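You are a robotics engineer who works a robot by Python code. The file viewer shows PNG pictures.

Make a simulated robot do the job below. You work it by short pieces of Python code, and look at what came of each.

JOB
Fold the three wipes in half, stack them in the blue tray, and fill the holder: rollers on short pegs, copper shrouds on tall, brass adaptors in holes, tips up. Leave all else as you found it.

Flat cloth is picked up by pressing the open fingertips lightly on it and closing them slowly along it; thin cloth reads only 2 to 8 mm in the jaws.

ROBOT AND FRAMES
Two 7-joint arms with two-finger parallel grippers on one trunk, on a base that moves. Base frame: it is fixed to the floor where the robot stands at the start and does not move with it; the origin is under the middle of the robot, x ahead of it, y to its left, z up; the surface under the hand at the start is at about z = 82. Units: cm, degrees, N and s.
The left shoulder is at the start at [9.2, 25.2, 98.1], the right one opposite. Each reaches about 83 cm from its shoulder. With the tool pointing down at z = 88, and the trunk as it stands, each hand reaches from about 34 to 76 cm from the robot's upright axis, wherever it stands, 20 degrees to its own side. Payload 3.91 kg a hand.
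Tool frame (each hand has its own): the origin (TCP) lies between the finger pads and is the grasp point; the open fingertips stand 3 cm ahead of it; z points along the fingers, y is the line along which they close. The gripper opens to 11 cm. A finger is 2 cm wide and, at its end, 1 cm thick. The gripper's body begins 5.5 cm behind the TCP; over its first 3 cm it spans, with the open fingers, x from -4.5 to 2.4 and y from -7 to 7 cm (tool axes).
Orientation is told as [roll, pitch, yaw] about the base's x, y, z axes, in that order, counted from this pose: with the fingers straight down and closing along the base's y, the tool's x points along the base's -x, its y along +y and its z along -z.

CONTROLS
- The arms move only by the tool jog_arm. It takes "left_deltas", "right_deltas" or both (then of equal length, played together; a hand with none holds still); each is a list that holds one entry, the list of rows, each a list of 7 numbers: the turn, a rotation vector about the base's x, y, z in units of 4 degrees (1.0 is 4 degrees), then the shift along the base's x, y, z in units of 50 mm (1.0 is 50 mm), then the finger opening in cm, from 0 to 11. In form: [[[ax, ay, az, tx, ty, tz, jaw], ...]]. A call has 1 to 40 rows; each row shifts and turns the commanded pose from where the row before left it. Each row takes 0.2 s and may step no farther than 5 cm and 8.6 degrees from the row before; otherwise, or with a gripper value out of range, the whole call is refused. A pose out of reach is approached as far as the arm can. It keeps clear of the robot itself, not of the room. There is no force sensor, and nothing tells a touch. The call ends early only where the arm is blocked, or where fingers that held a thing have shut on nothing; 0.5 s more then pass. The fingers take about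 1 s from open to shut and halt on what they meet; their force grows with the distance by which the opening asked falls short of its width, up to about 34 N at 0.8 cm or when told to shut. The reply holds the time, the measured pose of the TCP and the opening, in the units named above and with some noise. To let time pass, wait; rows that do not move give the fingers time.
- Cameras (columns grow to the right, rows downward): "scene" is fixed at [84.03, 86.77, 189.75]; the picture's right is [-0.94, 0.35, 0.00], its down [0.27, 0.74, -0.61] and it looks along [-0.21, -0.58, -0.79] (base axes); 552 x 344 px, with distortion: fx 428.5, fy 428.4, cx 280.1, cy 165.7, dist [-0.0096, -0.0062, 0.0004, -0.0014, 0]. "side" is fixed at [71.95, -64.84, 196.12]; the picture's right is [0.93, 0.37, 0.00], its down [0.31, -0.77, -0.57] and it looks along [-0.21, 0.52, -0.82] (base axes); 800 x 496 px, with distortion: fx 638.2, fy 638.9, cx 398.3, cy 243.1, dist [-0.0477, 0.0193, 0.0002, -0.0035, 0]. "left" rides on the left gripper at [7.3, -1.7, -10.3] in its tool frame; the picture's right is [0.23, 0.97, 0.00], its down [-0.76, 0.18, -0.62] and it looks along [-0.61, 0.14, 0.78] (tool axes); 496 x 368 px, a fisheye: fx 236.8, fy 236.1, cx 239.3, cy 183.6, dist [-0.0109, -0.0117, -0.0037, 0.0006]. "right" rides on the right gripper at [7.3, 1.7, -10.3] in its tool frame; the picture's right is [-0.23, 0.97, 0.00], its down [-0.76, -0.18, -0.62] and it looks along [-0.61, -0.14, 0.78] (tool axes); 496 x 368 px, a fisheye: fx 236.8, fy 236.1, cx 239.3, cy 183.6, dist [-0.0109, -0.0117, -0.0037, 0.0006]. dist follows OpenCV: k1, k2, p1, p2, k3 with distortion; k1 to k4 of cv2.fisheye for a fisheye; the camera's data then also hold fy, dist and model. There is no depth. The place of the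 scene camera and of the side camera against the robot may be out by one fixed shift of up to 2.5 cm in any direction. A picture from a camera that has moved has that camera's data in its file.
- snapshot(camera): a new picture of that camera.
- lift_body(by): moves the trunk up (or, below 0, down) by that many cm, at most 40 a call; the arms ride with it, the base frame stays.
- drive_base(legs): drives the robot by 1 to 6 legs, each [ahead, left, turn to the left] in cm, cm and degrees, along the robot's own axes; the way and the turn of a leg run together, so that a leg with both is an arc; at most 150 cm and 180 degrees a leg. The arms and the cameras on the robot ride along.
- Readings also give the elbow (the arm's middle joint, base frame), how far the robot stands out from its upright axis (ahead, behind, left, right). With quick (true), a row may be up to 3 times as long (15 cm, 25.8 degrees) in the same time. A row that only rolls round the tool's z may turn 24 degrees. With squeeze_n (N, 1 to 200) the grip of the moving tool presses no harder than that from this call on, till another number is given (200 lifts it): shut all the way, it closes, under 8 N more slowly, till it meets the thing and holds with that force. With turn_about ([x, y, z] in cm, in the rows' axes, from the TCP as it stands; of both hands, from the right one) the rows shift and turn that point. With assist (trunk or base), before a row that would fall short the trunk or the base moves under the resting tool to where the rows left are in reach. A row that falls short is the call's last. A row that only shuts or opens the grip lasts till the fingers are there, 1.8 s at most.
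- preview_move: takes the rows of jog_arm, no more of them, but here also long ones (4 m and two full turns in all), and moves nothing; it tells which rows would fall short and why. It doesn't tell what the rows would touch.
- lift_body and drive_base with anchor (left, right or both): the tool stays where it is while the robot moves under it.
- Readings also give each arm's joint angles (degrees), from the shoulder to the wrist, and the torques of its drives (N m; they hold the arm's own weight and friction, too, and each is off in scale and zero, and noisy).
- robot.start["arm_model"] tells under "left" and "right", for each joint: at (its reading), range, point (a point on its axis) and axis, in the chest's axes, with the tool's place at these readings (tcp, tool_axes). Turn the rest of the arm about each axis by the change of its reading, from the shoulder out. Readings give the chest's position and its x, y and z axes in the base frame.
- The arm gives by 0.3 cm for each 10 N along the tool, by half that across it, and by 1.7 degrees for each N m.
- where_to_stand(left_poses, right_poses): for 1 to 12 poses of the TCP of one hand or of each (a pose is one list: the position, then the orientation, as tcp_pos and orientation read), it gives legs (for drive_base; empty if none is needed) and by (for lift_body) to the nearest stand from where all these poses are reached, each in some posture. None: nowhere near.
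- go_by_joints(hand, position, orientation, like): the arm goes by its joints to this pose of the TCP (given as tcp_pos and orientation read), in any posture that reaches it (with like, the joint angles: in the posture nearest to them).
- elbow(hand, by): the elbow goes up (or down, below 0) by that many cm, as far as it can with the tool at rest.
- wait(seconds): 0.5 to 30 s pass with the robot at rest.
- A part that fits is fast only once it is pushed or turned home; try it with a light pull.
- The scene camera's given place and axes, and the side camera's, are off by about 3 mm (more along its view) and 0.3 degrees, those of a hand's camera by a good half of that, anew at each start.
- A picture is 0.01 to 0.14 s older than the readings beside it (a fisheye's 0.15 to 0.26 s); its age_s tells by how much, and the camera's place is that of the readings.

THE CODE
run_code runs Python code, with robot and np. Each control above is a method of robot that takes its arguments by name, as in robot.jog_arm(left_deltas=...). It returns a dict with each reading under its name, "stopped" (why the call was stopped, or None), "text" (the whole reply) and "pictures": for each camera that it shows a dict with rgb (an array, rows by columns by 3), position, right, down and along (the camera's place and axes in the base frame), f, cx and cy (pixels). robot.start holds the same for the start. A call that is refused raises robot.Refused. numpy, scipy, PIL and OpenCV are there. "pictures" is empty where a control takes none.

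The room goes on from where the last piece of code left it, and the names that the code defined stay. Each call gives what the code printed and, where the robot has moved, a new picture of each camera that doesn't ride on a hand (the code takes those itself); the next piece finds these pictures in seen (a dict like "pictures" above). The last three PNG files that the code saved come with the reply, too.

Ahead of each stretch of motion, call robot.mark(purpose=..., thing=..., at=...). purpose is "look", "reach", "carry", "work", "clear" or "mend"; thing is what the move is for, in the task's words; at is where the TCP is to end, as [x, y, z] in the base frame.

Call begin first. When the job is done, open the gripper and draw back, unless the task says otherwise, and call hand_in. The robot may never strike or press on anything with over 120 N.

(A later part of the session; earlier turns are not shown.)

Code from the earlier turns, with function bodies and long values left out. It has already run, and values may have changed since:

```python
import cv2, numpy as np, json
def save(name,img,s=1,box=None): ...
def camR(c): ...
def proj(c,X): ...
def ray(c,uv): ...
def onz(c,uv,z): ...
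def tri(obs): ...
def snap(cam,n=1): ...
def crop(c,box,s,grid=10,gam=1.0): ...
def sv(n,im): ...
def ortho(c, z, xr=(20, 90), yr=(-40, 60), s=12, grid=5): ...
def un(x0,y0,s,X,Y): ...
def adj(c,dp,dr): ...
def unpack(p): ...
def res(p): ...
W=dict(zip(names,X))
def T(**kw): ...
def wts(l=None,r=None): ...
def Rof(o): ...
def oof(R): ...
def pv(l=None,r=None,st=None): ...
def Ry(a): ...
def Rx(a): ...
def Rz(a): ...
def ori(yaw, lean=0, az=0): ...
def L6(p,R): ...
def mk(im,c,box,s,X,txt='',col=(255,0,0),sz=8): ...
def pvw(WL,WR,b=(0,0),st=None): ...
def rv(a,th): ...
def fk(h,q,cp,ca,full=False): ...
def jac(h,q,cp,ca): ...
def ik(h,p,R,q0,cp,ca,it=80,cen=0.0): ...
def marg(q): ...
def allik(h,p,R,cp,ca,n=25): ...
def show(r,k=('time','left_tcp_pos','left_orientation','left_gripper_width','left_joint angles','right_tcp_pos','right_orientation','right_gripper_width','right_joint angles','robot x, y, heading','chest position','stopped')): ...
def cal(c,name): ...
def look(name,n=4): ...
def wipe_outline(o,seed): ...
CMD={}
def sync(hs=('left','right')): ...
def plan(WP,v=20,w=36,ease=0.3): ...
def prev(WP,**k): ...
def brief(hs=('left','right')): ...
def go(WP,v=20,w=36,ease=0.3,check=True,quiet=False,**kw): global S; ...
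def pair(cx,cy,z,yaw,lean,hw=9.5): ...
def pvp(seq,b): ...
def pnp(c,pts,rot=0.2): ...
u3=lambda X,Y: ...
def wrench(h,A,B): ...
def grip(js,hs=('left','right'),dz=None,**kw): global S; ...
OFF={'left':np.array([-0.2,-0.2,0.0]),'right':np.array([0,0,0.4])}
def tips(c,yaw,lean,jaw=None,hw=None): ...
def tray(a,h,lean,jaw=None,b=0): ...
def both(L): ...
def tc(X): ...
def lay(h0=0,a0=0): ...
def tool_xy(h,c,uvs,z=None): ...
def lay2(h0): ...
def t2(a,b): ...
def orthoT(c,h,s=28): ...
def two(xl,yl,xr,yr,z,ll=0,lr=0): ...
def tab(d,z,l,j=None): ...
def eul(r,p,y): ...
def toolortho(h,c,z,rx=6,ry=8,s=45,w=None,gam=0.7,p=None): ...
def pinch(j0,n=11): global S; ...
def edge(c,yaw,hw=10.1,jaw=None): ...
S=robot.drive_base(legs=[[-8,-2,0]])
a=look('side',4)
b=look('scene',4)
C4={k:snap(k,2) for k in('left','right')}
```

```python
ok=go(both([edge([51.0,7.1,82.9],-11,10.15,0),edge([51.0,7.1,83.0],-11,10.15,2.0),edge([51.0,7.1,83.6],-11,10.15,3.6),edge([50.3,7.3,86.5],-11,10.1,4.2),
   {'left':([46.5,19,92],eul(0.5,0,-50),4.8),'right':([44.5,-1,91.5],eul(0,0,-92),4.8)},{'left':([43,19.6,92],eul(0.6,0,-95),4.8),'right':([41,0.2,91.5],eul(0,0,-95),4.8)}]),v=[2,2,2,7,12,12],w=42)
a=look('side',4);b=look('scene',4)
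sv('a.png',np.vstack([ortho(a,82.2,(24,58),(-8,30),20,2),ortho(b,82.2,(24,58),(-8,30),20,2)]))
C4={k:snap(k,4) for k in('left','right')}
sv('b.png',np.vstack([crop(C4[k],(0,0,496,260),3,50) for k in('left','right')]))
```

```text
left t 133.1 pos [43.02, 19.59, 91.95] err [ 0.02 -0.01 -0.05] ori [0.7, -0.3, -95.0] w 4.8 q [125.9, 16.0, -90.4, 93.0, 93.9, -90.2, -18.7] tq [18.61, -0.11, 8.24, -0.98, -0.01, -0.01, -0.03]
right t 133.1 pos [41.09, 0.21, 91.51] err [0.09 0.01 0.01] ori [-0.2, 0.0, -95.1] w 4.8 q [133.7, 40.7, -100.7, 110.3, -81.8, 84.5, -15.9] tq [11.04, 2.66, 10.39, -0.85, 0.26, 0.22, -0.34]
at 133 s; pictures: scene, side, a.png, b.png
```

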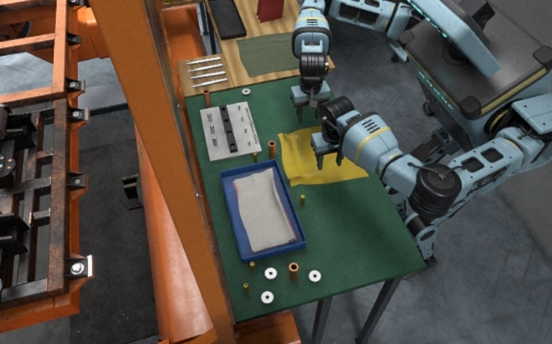

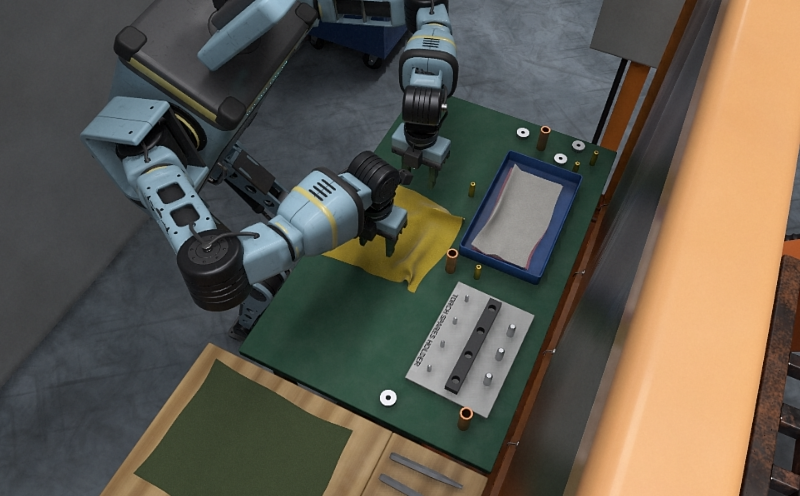

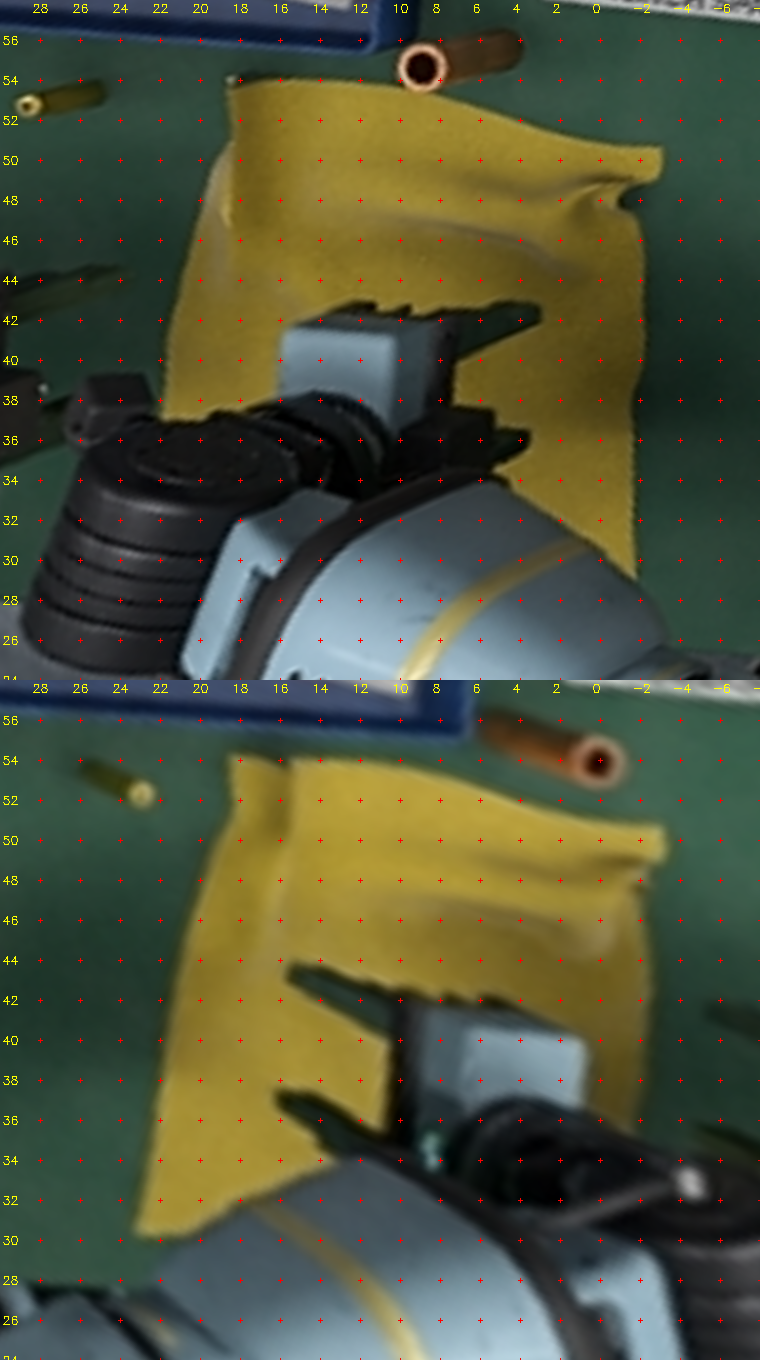

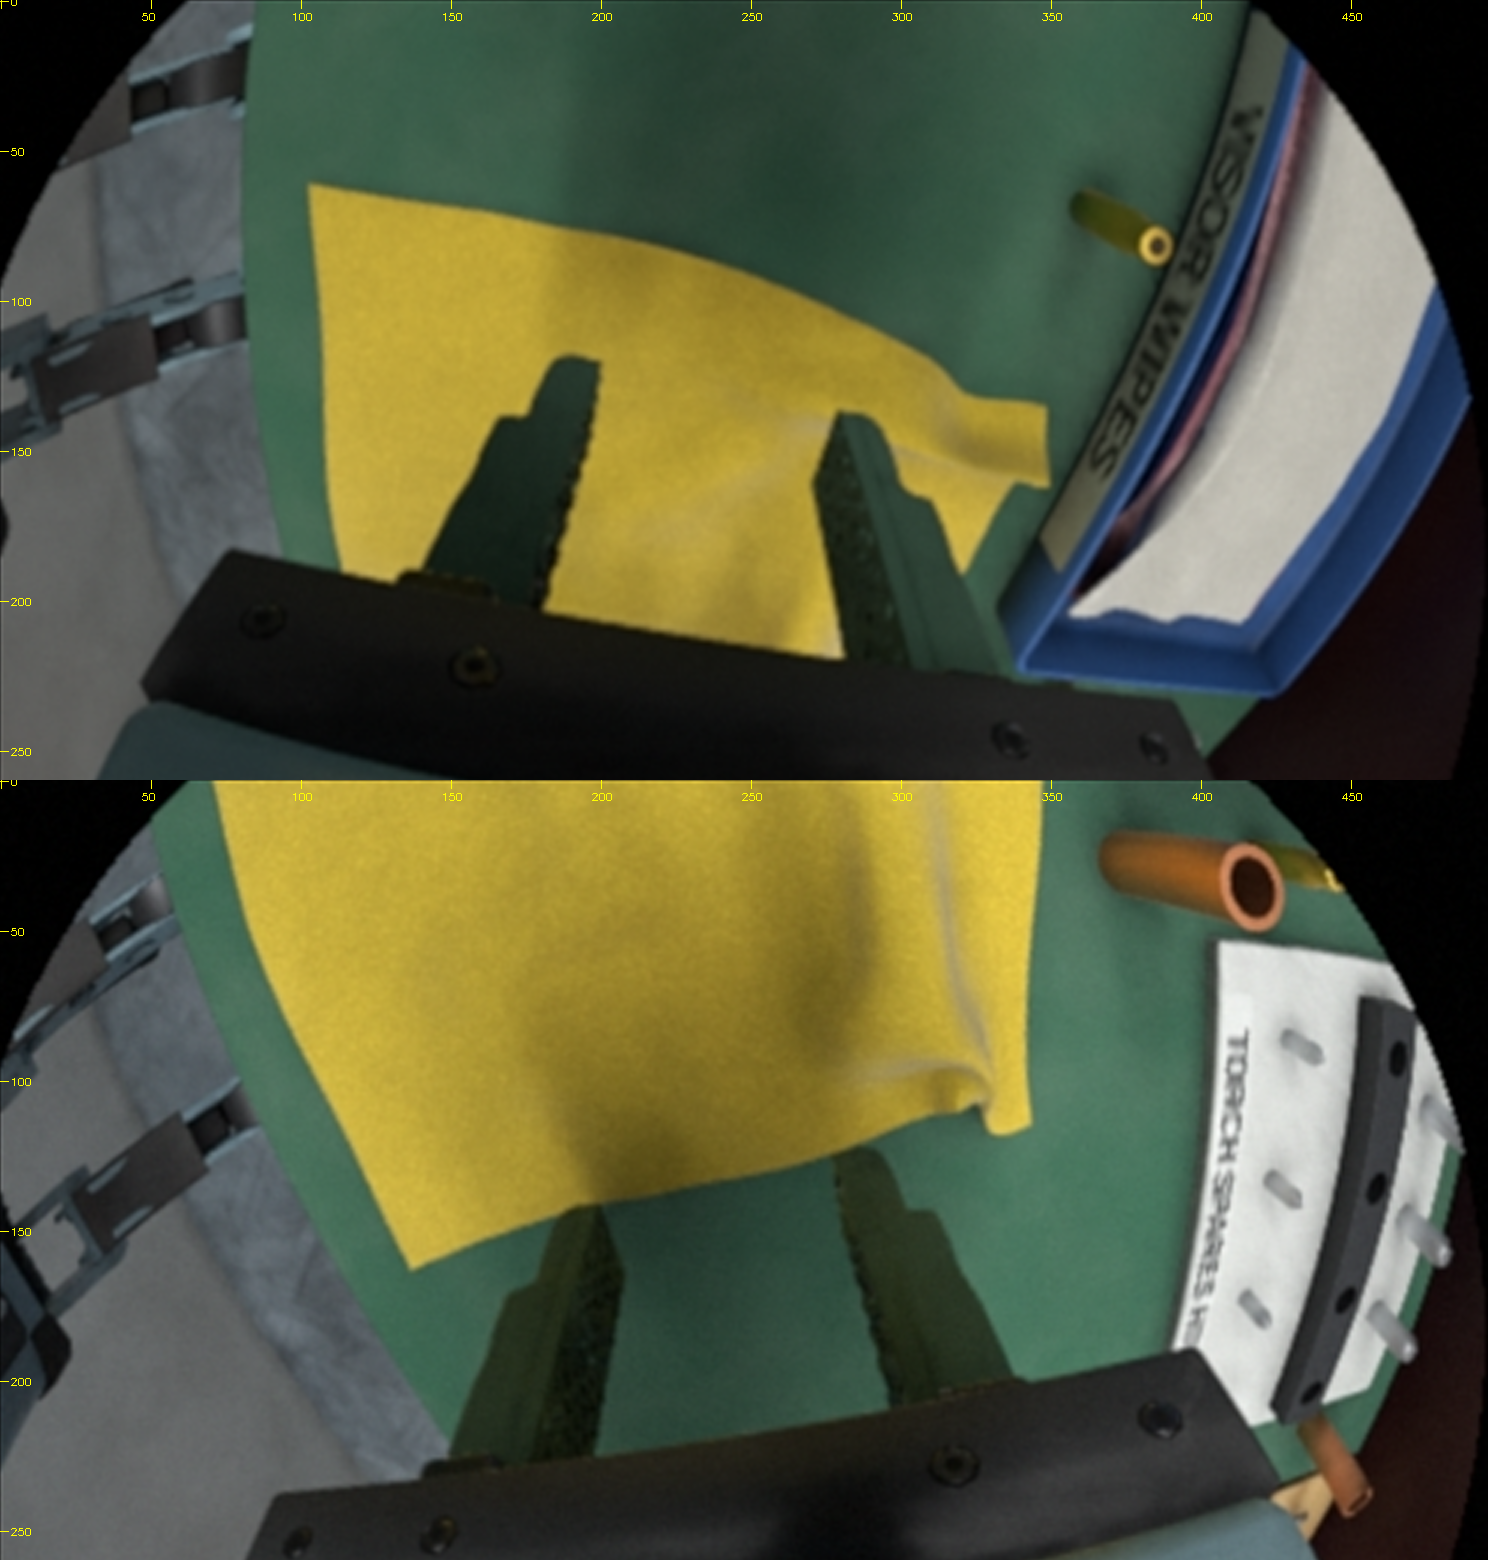

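```python
NLh=onz(C4['left'],u3(308,183),82.14)[0]; NRh=onz(C4['right'],u3(411,490),82.14-0.45)[0]
print(NLh,NRh,np.linalg.norm(NLh-NRh))
print(pnp(C4['left'],[(W['adA'],u3(1156,246)),([30.3,23.15,82.14],u3(308,183))]))
print(pnp(C4['right'],[(W['shM'],u3(1252,107)),(W['plNL'],u3(1218,160)),(W['h1'],u3(1398,277)),(W['h2'],u3(1377,408)),(W['h3'],u3(1346,520))]))
sv('a.png',np.vstack([ortho(C4['left'],82.14,(26,56),(10,28),25,2),ortho(C4['right'],81.7,(26,56),(-6,12),25,2)]))
```

```text
[30.02 23.5  82.14] [28.68 -1.81 81.69] 25.351609897402767
(array([ 0.1 , -0.36, -0.3 , -0.02,  0.01,  0.09]), array([ 0.05, -0.15,  0.03,  0.19]))
(array([ 0.04, -0.01,  0.46,  0.04, -0.02, -0.09]), array([-0.1 ,  0.01,  0.28, -0.42,  0.04,  0.55, -0.12, -0.07, -0.2 , -0.1 ]))
at 133 s; pictures: a.png
```

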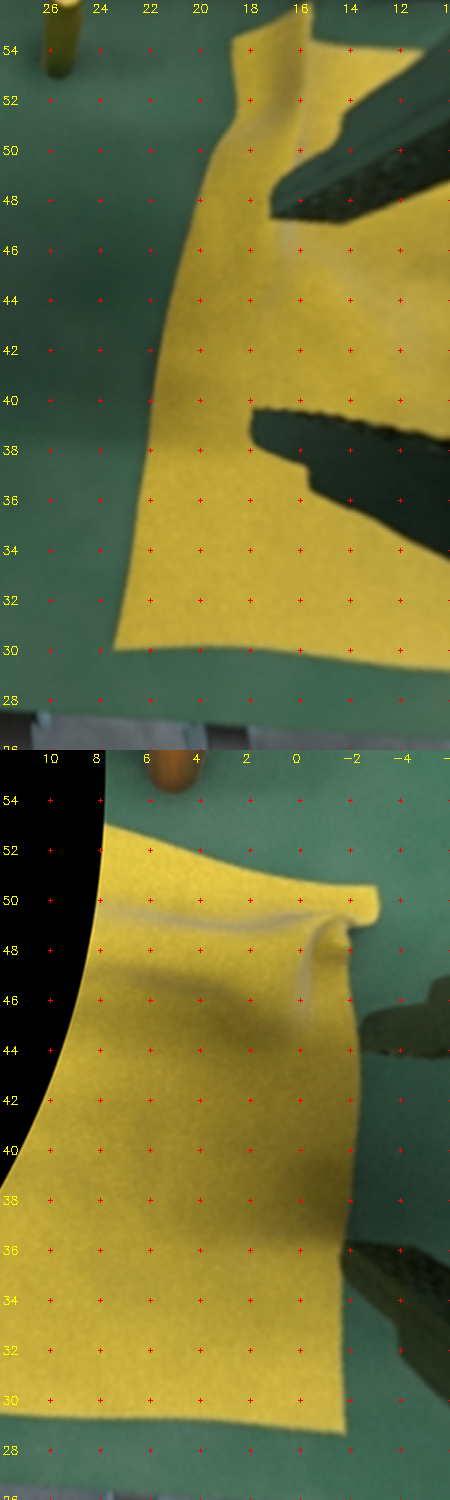

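```python
robot.mark(purpose='mend',thing='yellow wipe',at=[42.6,18.65,85.0])
Rl=eul(0.6,0,-96);Rr=eul(0,0,-92.5)
go({'left':[([42.6,18.65,86.5],Rl,4.7),([42.6,18.65,85.0],Rl,4.7)],'right':[([41.68,0.65,86.0],Rr,4.7),([41.68,0.65,84.52],Rr,4.7)]},v=[9,3])
C4={k:snap(k,4) for k in('left','right')}
sv('b.png',np.vstack([crop(C4[k],(0,0,496,260),3,50) for k in('left','right')]))
```

```text
left t 135.6 pos [42.66, 18.66, 85.33] err [0.06 0.01 0.33] ori [0.8, -0.1, -96.0] w 4.72 q [119.5, 14.4, -93.7, 92.4, 87.5, -85.6, -18.5] tq [15.34, -1.01, 5.54, -0.21, 0.16, 0.19, -0.07]
right t 135.6 pos [41.69, 0.69, 84.7] err [0.01 0.04 0.18] ori [-0.1, -0.2, -92.6] w 4.7 q [126.4, 38.9, -103.6, 108.4, -89.3, 79.1, -17.8] tq [10.8, 3.19, 8.65, 0.59, 0.23, 0.0, -0.18]
at 136 s; pictures: scene, side, b.png
```

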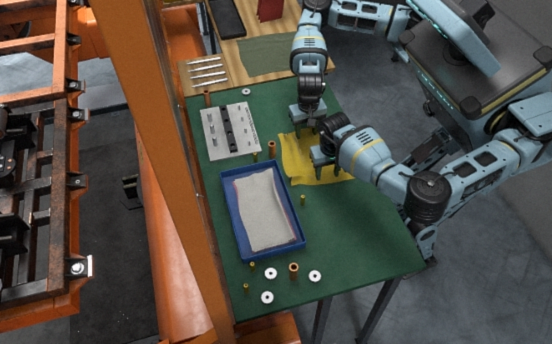

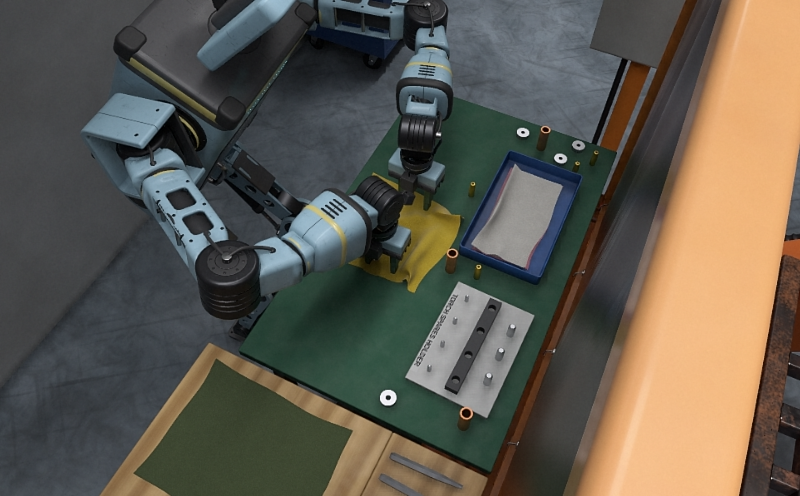

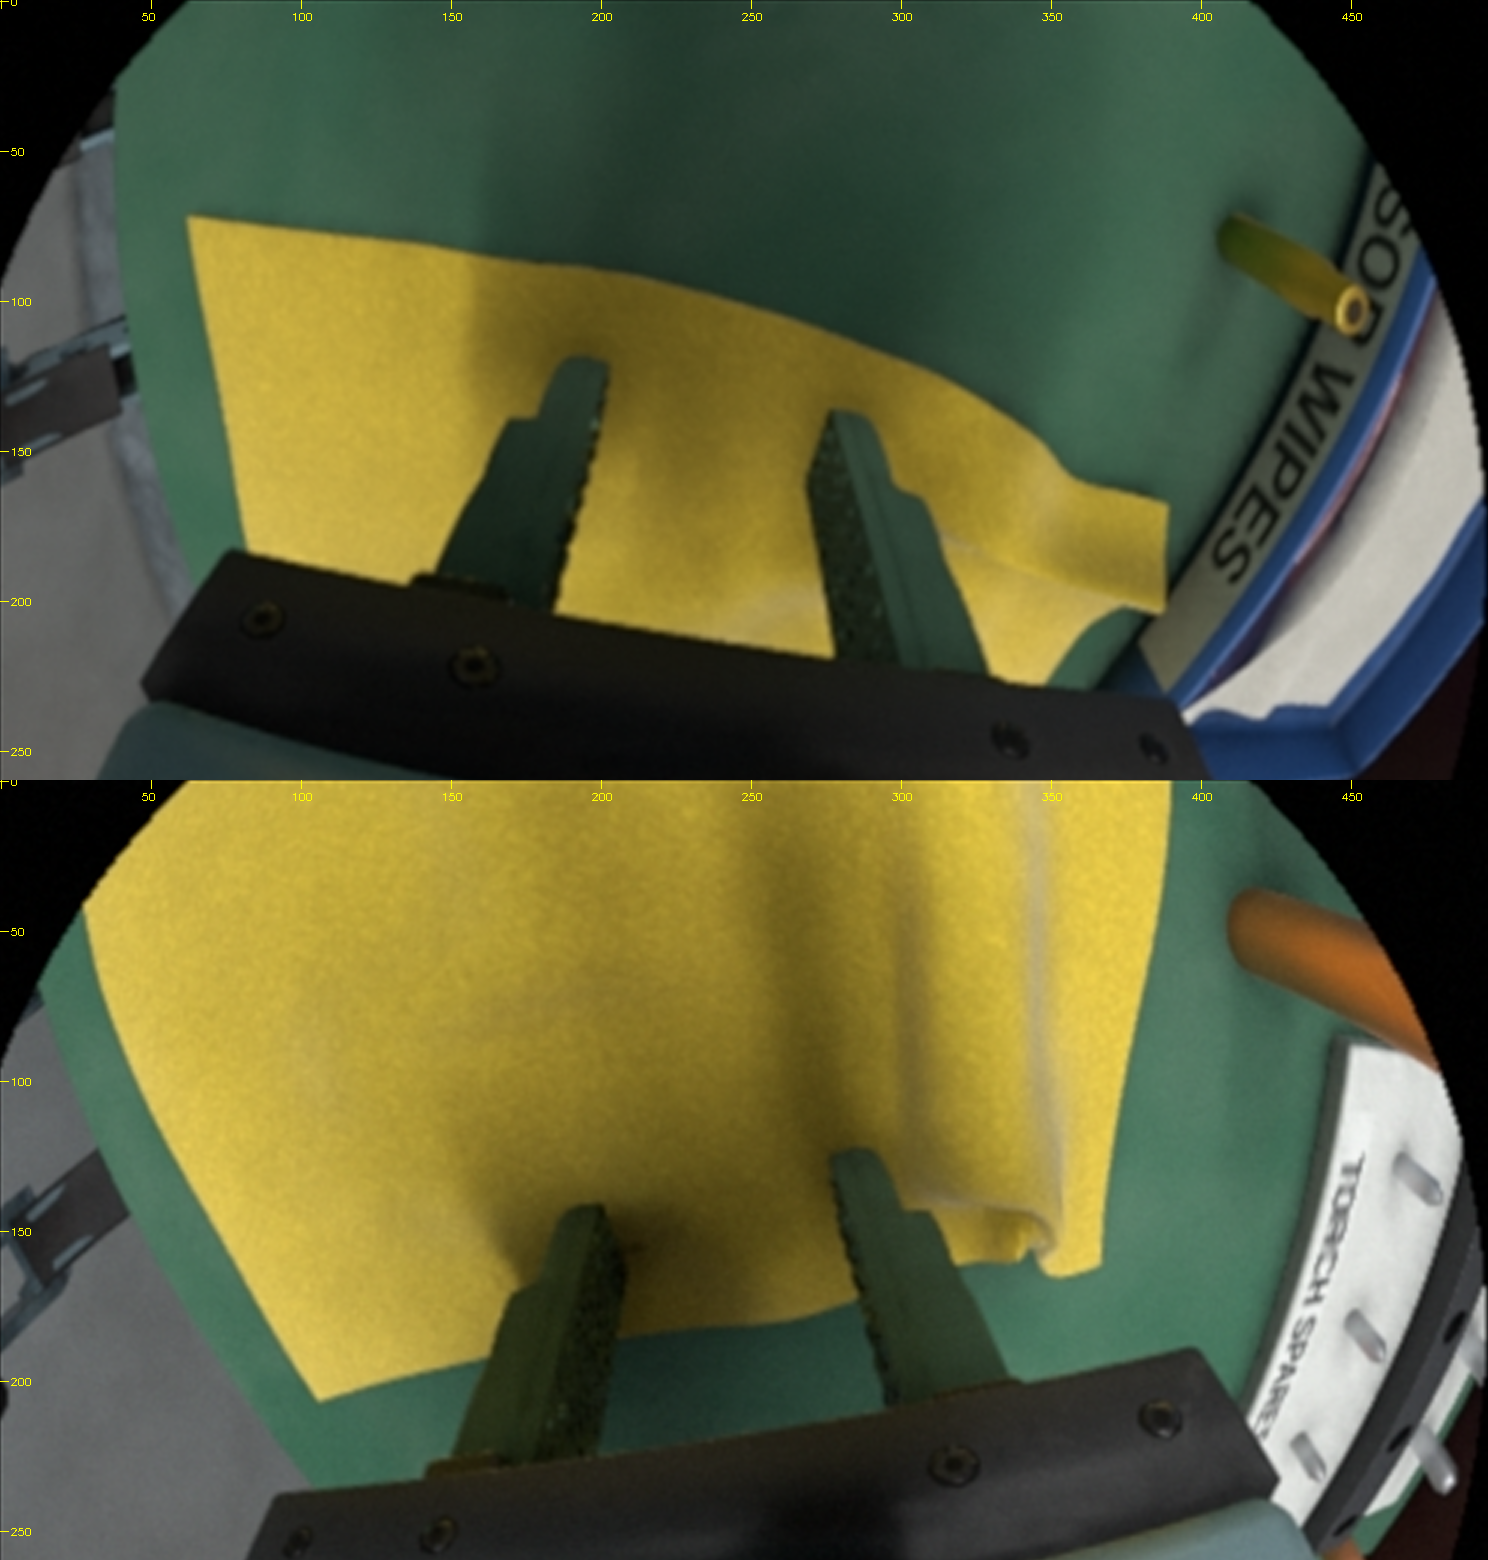

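```python
print(tool_xy('left',C4['left'],[u3(187,215),u3(1169,505)]),tool_xy('right',C4['right'],[u3(319,622),u3(1101,486)]))
def pinch(j0,n=11,dz=-0.003):
    global S
    args={}
    for h,j in j0.items():
        js=list(np.linspace(j,0,n+1)[1:])+[0,0,0]
        args[h+'_deltas']=[[[0,0,0,0,0,dz/5,float(x)] for x in js]]
    S=robot.jog_arm(**args)
    for h in j0: CMD[h][2]=0.; CMD[h][0]=CMD[h][0]+[0,0,dz*(n+3)]
    brief(list(j0))
    if S['stopped']:
        sync(list(j0)); grip([0,0],hs=list(j0))
pinch({'left':4.7,'right':4.7},12)
C4={k:snap(k,4) for k in('left','right')}
sv('b.png',np.vstack([crop(C4[k],(0,0,496,260),3,50) for k in('left','right')]))
```

```text
[[  3.51 -12.95]
 [  0.94  12.3 ]] [[ -3.22 -13.13]
 [ -3.38   9.16]]
left t 141.4 pos [42.59, 18.59, 85.33] err [-0.01 -0.06  0.38] ori [0.8, 0.0, -95.9] w 0.23 q [119.5, 14.3, -93.6, 92.5, 87.3, -85.8, -18.2] tq [15.38, -0.43, 5.73, -0.44, -0.11, 0.32, -0.08]
right t 141.4 pos [42.01, 0.67, 85.06] err [0.33 0.02 0.59] ori [0.7, -0.1, -92.7] w 0.3 q [127.6, 38.8, -104.4, 108.3, -89.2, 78.4, -17.7] tq [7.33, 1.96, 6.09, 2.45, 1.4, 0.13, -0.19]
at 141 s; pictures: scene, side, b.png
```

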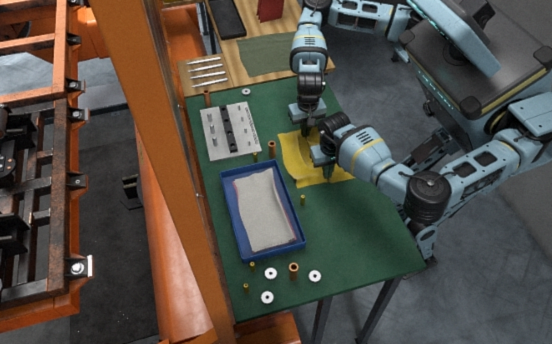

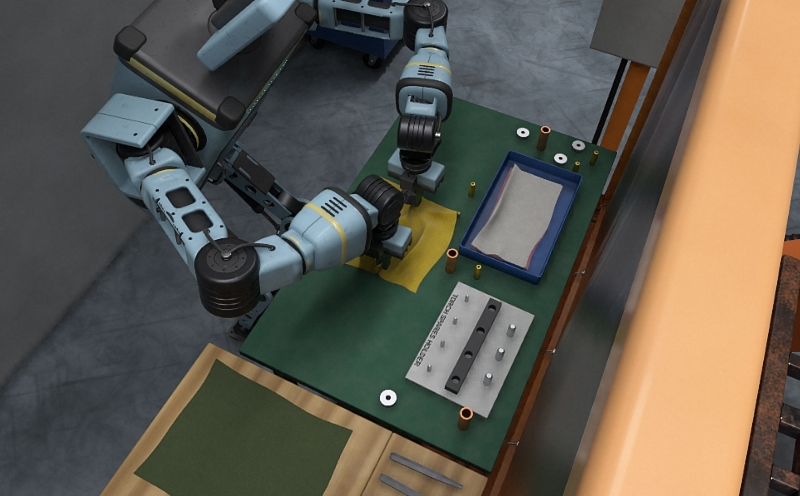

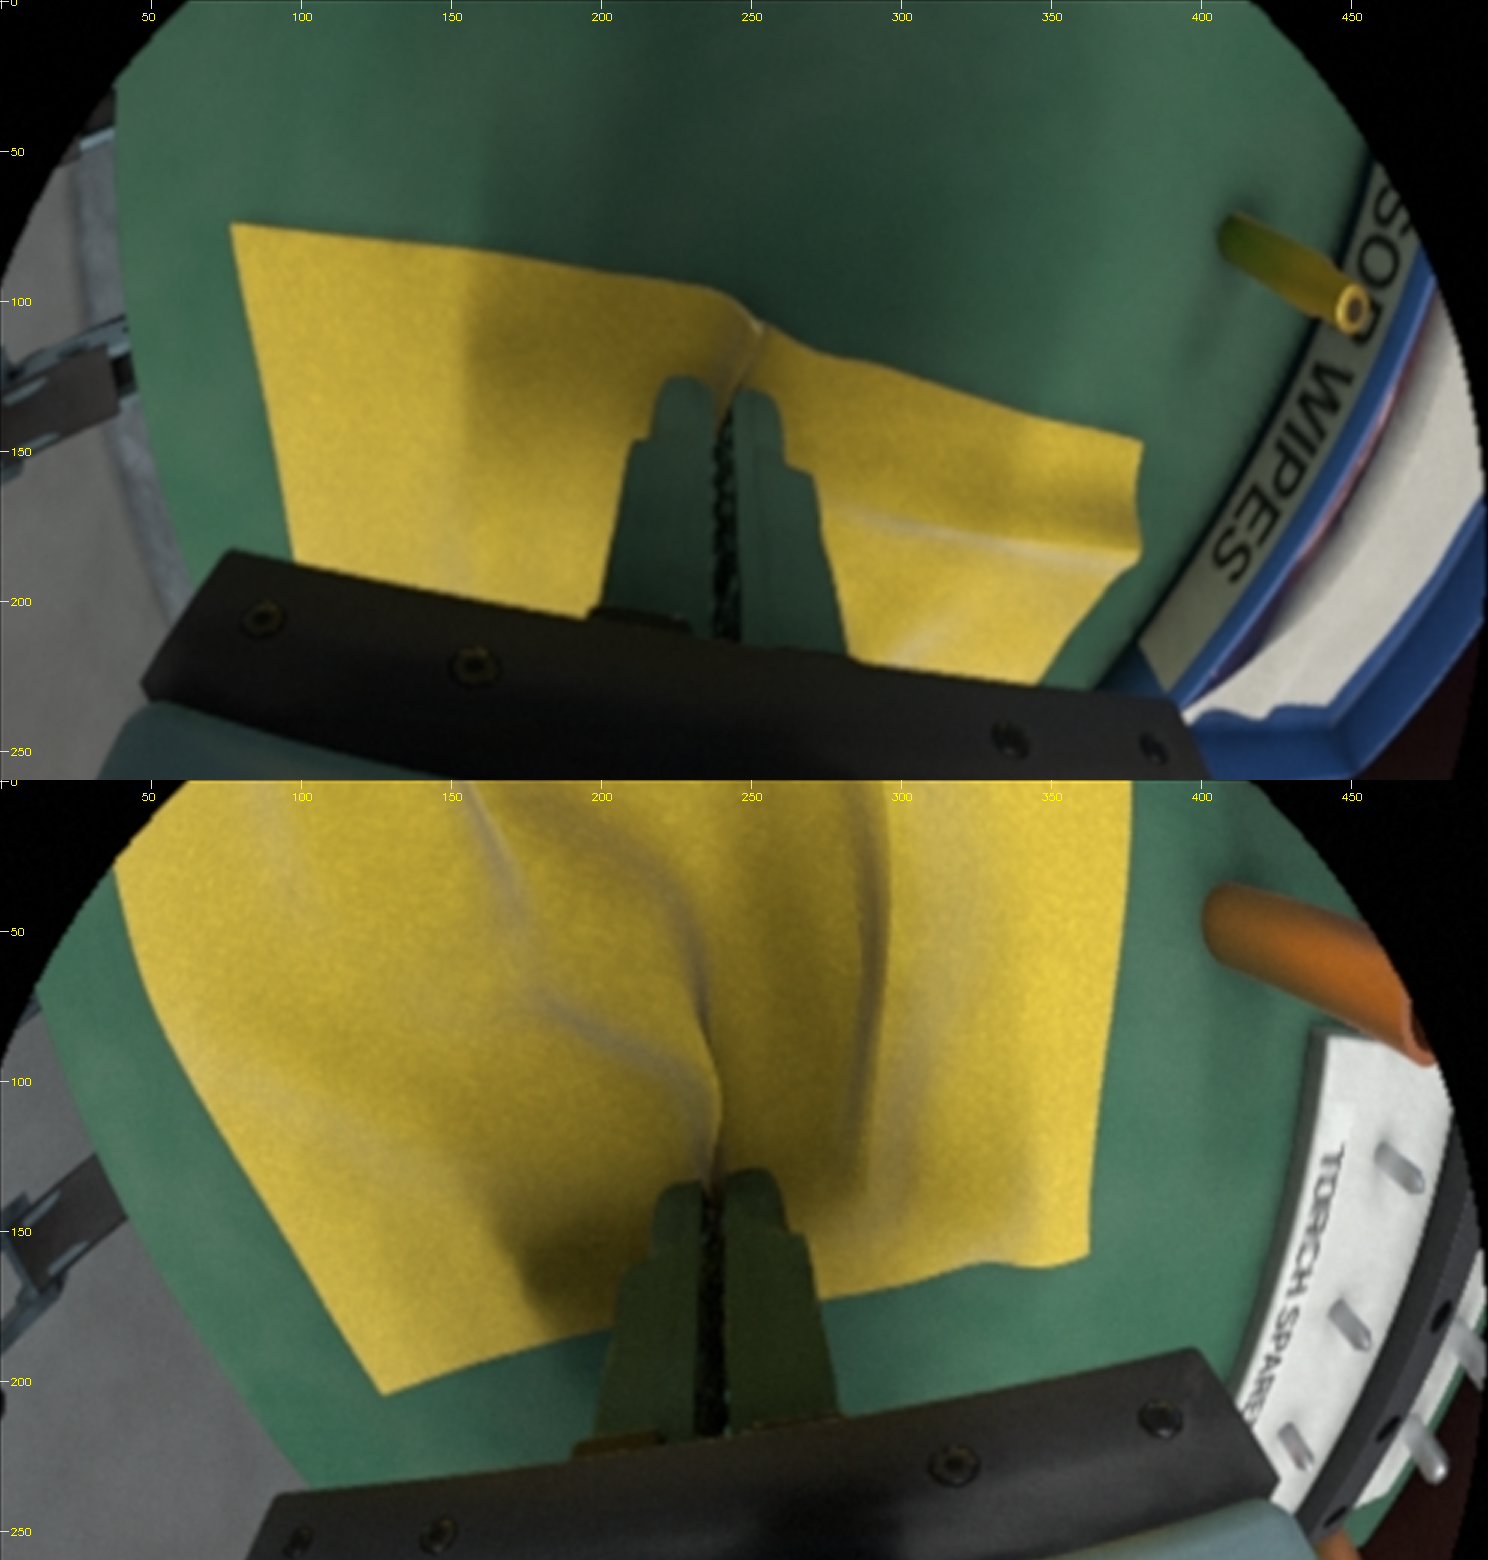

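```python
print(tool_xy('left',C4['left'],[u3(231,223),u3(1143,441)]),tool_xy('right',C4['right'],[u3(383,614),u3(1089,473)],S['right_tcp_pos'][2]-3.45))
OFF['left']=np.array([0.0,-0.35,0.0])
c0=np.array([42.2,9.5])
go(both([tips([*c0,83.6],-3,0,hw=8.85),tips([*c0,86],-3,0,hw=9.0),tips([*c0,94],-3.5,0,hw=9.3),tips([43.2,11.5,98.8],-4,3,hw=9.35)]),v=[2.5,6,10,10])
import time; time.sleep(1)
a=look('side',1);b=look('scene',1)
```

```text
[[  3.33 -11.6 ]
 [  2.46  10.23]] [[ -3.42 -10.73]
 [ -3.19   8.97]]
left t 144.7 pos [43.72, 21.18, 101.79] err [ 0.02 -0.01 -0.01] ori [3.1, 0.2, -94.0] w 0.23 q [133.8, 17.1, -84.0, 90.5, 99.2, -98.6, -20.1] tq [18.79, 0.64, 8.22, -1.78, -0.02, -0.09, -0.05]
right t 144.7 pos [42.45, 2.21, 101.41] err [0.06 0.03 0.06] ori [2.8, -0.2, -94.1] w 0.25 q [142.3, 36.1, -94.9, 104.2, -74.6, 92.5, -17.5] tq [10.8, 3.25, 9.83, -2.1, 0.2, 0.04, -0.24]
at 147 s; pictures: scene, side
```

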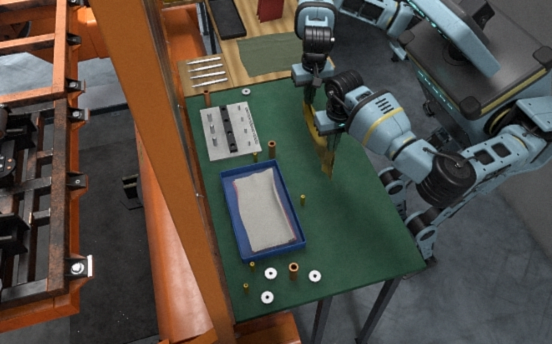

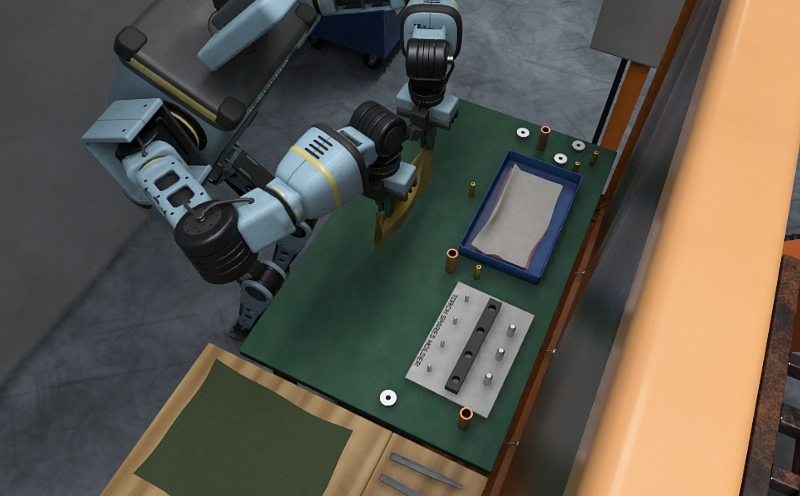

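```python
a=look('side',4);b=look('scene',4)
sv('b.png',np.hstack([crop(a,(340,130,460,280),6,20,0.6),crop(b,(270,60,390,210),6,20,0.6)]))
C4={k:snap(k,3) for k in('left','right')}
sv('a.png',np.vstack([crop(C4[k],(120,0,360,200),4,20,0.7) for k in('left','right')]))
```

```text
at 147 s; pictures: b.png, a.png
```

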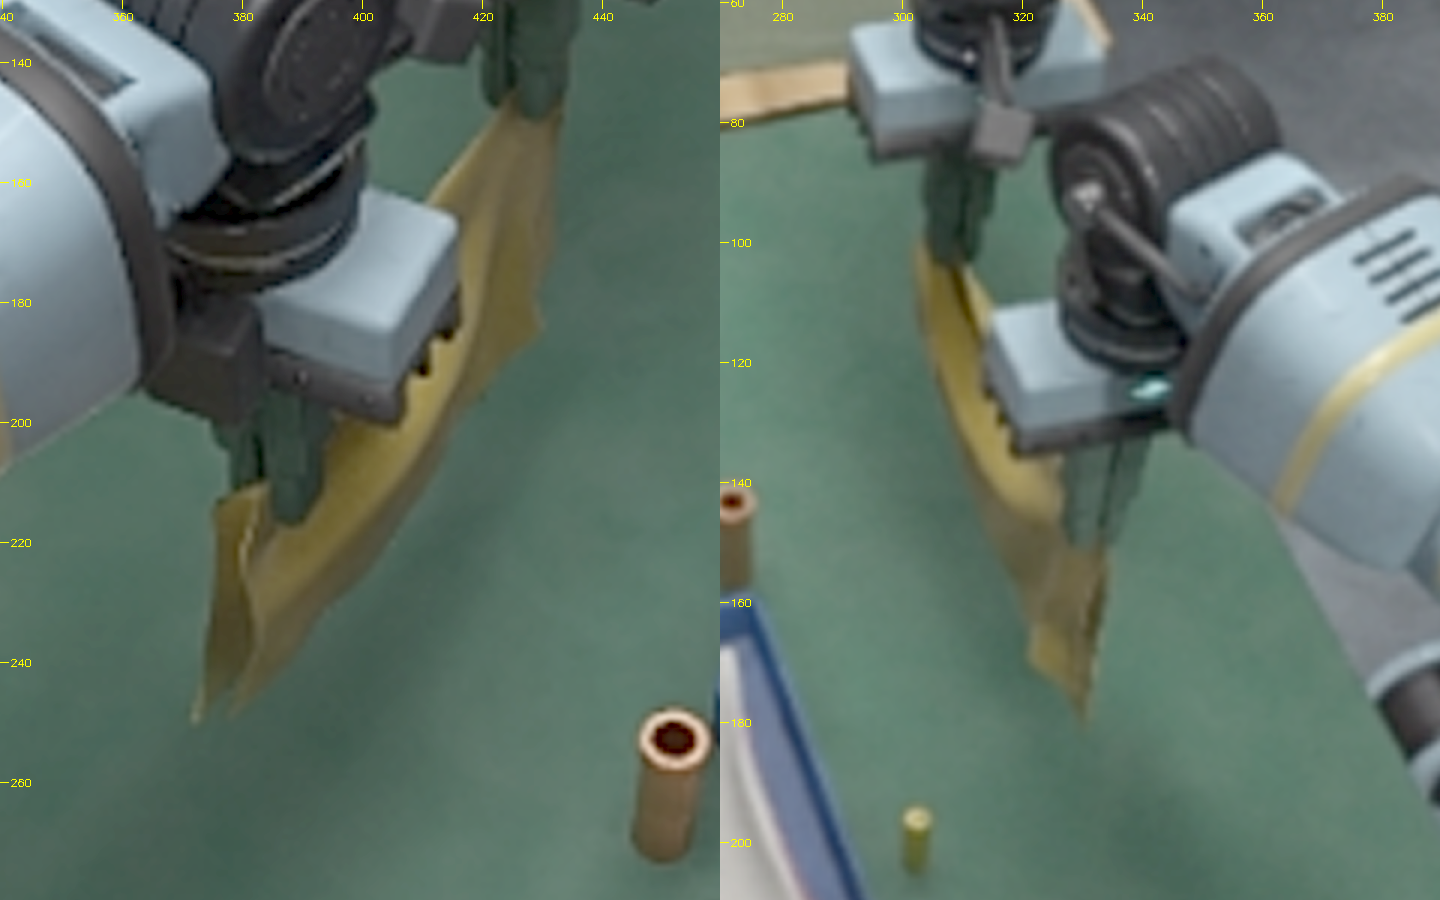

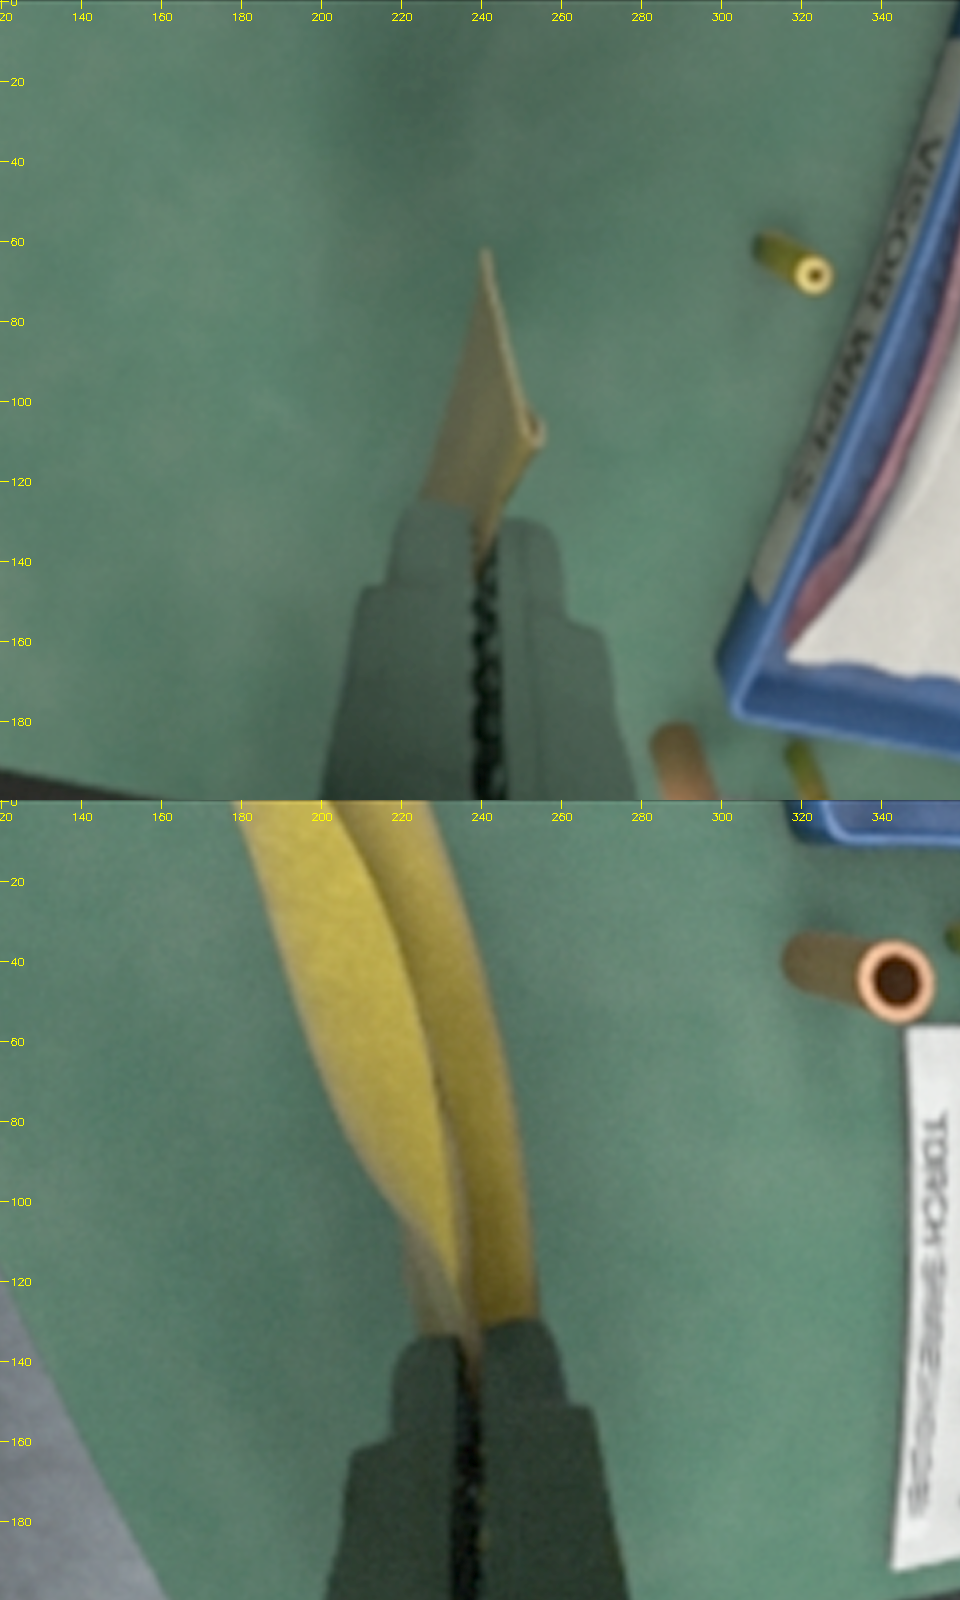

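```python
HW=9.4
robot.mark(purpose='carry',thing='yellow wipe',at=[60.3,33.4,87.2])
go(both([tips([45,21,100.8],-4,8)]),v=12,quiet=True)
S=robot.drive_base(legs=[[8.4,1,0]]); sync(); print(S['robot x, y, heading'],S['stopped'])
go(both([tips([60,23.6,100.2],-4,18),tray(2,17.2,25),tray(5.6,15.3,25)]),v=[12,12,8],ease=0.5)
```

```text
[1.18, 17.98, 0.8] None
left t 153.9 pos [70.61, 32.85, 100.45] err [-0.12 -0.01  0.03] ori [24.9, 0.0, -94.2] w 0.23 q [129.5, 22.3, -85.7, 69.3, 77.7, -81.1, -47.2] tq [21.98, 0.63, 7.57, -0.59, -0.32, 0.32, -0.06]
right t 153.9 pos [69.44, 13.78, 100.02] err [0.02 0.02 0.05] ori [24.8, -0.1, -94.2] w 0.25 q [136.8, 8.9, -99.3, 63.6, -94.9, 78.1, -29.4] tq [14.43, 5.55, 8.76, -1.45, -0.17, -0.02, -0.19]
at 154 s; pictures: scene, side
```

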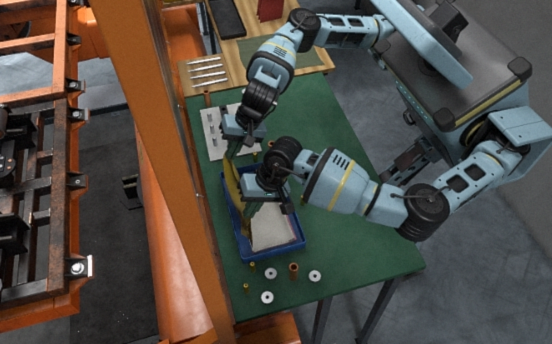

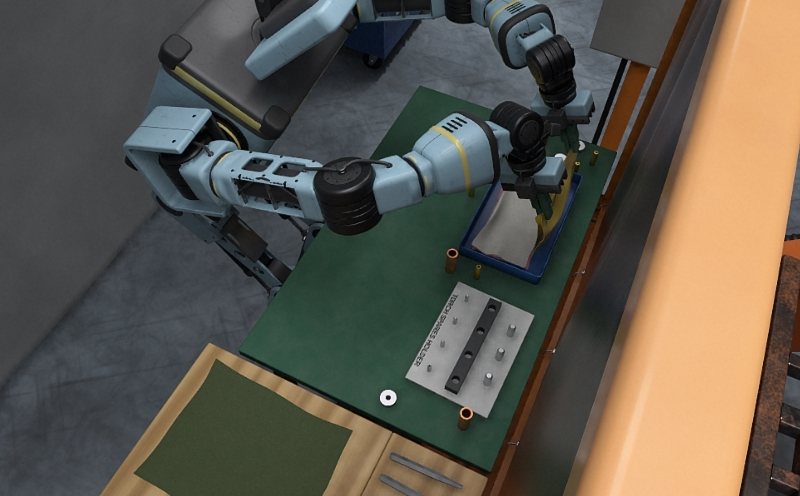

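```python
C4={k:snap(k,3) for k in('left','right')}
sv('a.png',np.vstack([crop(C4[k],(0,0,496,260),2,50) for k in('left','right')]))
sv('b.png',np.hstack([crop(look('side'),(500,140,600,290),7,20,0.7),crop(look('scene'),(200,140,300,290),7,20,0.7)]))
```

```text
at 154 s; pictures: a.png, b.png
```

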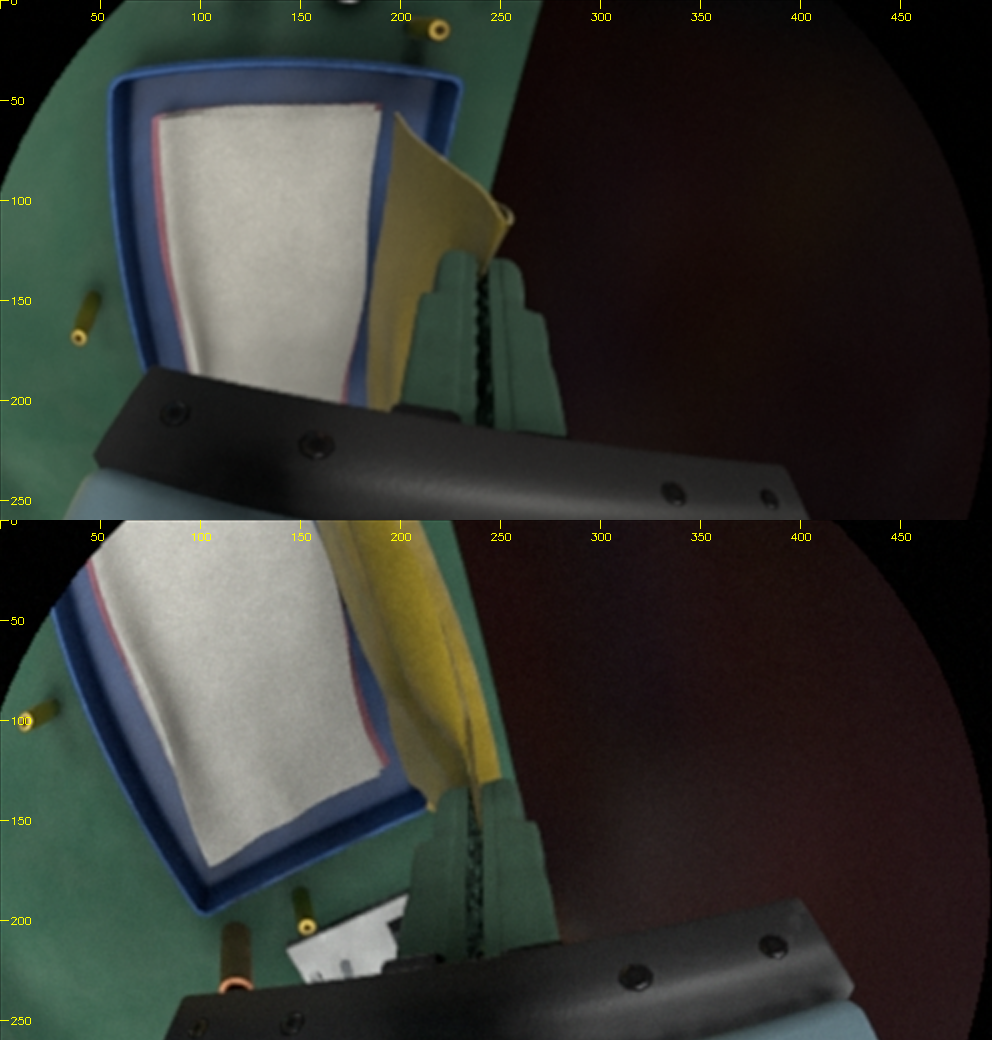

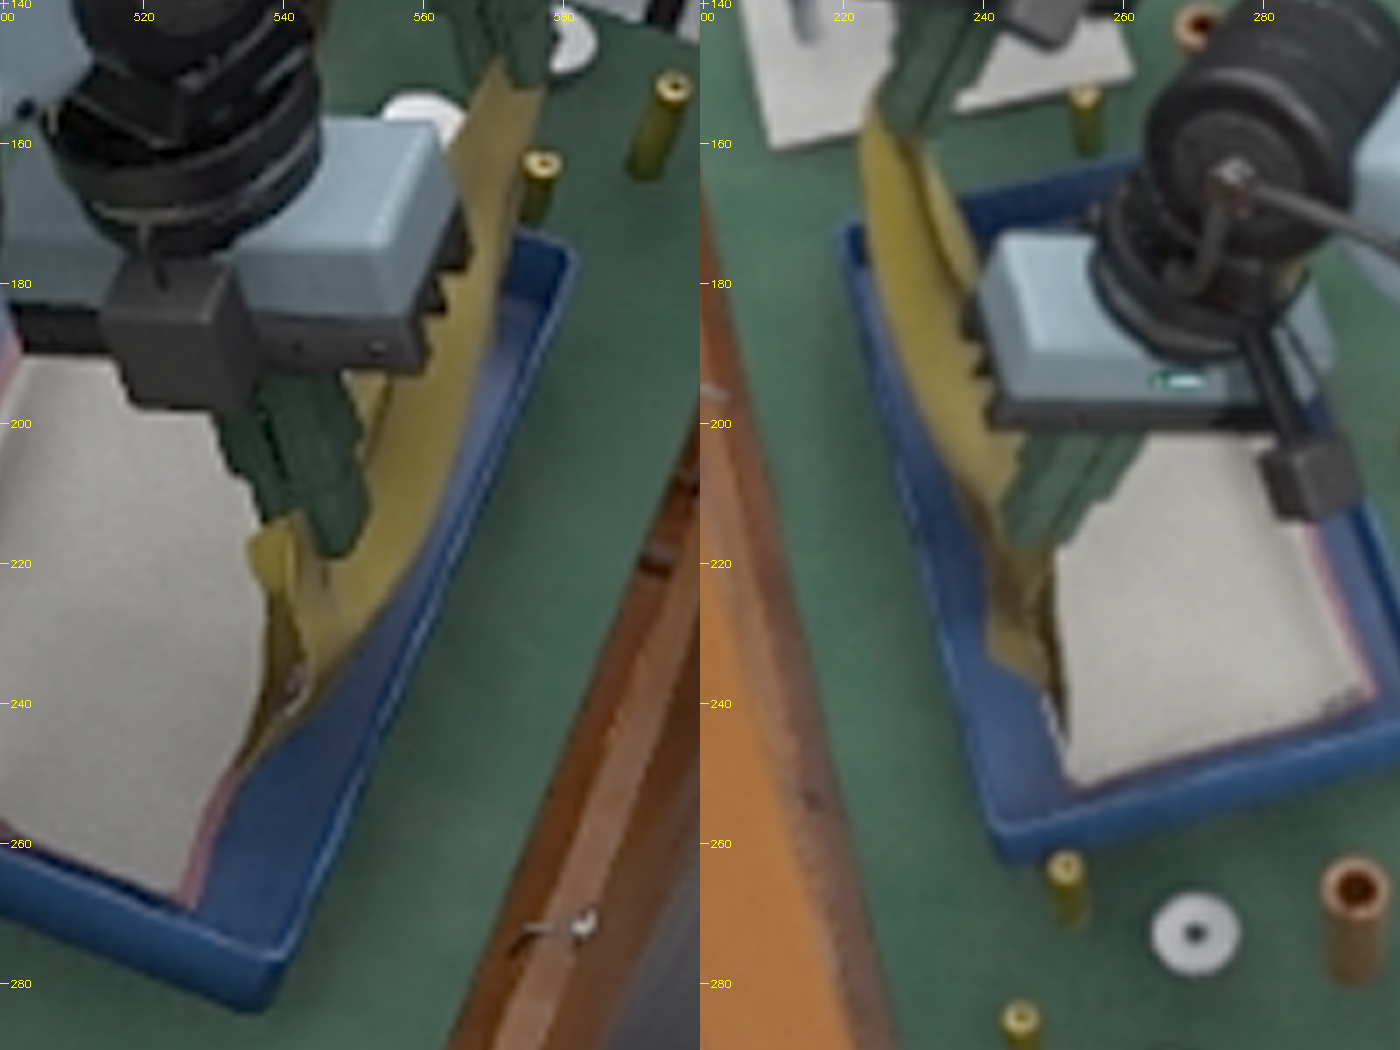

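```python
go(both([tray(a_,h,l) for a_,h,l in((5.7,13.3,25),(5.1,12.0,25),(3.4,11.0,26),(1.4,9.4,27),(-1.5,6.2,29),(-3.9,3.4,31),(-4.8,2.2,32))]),v=[5,5,6,7,8,7,5])
a=look('side',6);b=look('scene',6)
sv('a.png',np.vstack([orthoT(a,1.0),orthoT(b,1.0)]))
sv('b.png',np.vstack([crop(snap('left',4),(180,60,380,200),5,20,0.8),crop(snap('right',4),(180,60,380,200),5,20,0.8)]))
```

```text
left t 157.9 pos [59.96, 33.58, 87.16] err [-0.07 -0.03  0.02] ori [32.2, 0.0, -94.1] w 0.23 q [118.8, 38.0, -94.4, 107.5, 55.9, -72.5, -18.9] tq [17.22, -0.22, 8.41, -0.36, -0.46, 0.13, -0.1]
right t 157.9 pos [58.66, 14.48, 86.73] err [-0.06 -0.03  0.04] ori [31.7, 0.0, -93.8] w 0.25 q [131.8, 16.2, -110.6, 100.0, -116.3, 71.5, 6.4] tq [12.3, 4.07, 9.56, -1.18, -0.32, 0.12, -0.27]
at 158 s; pictures: scene, side, a.png, b.png
```

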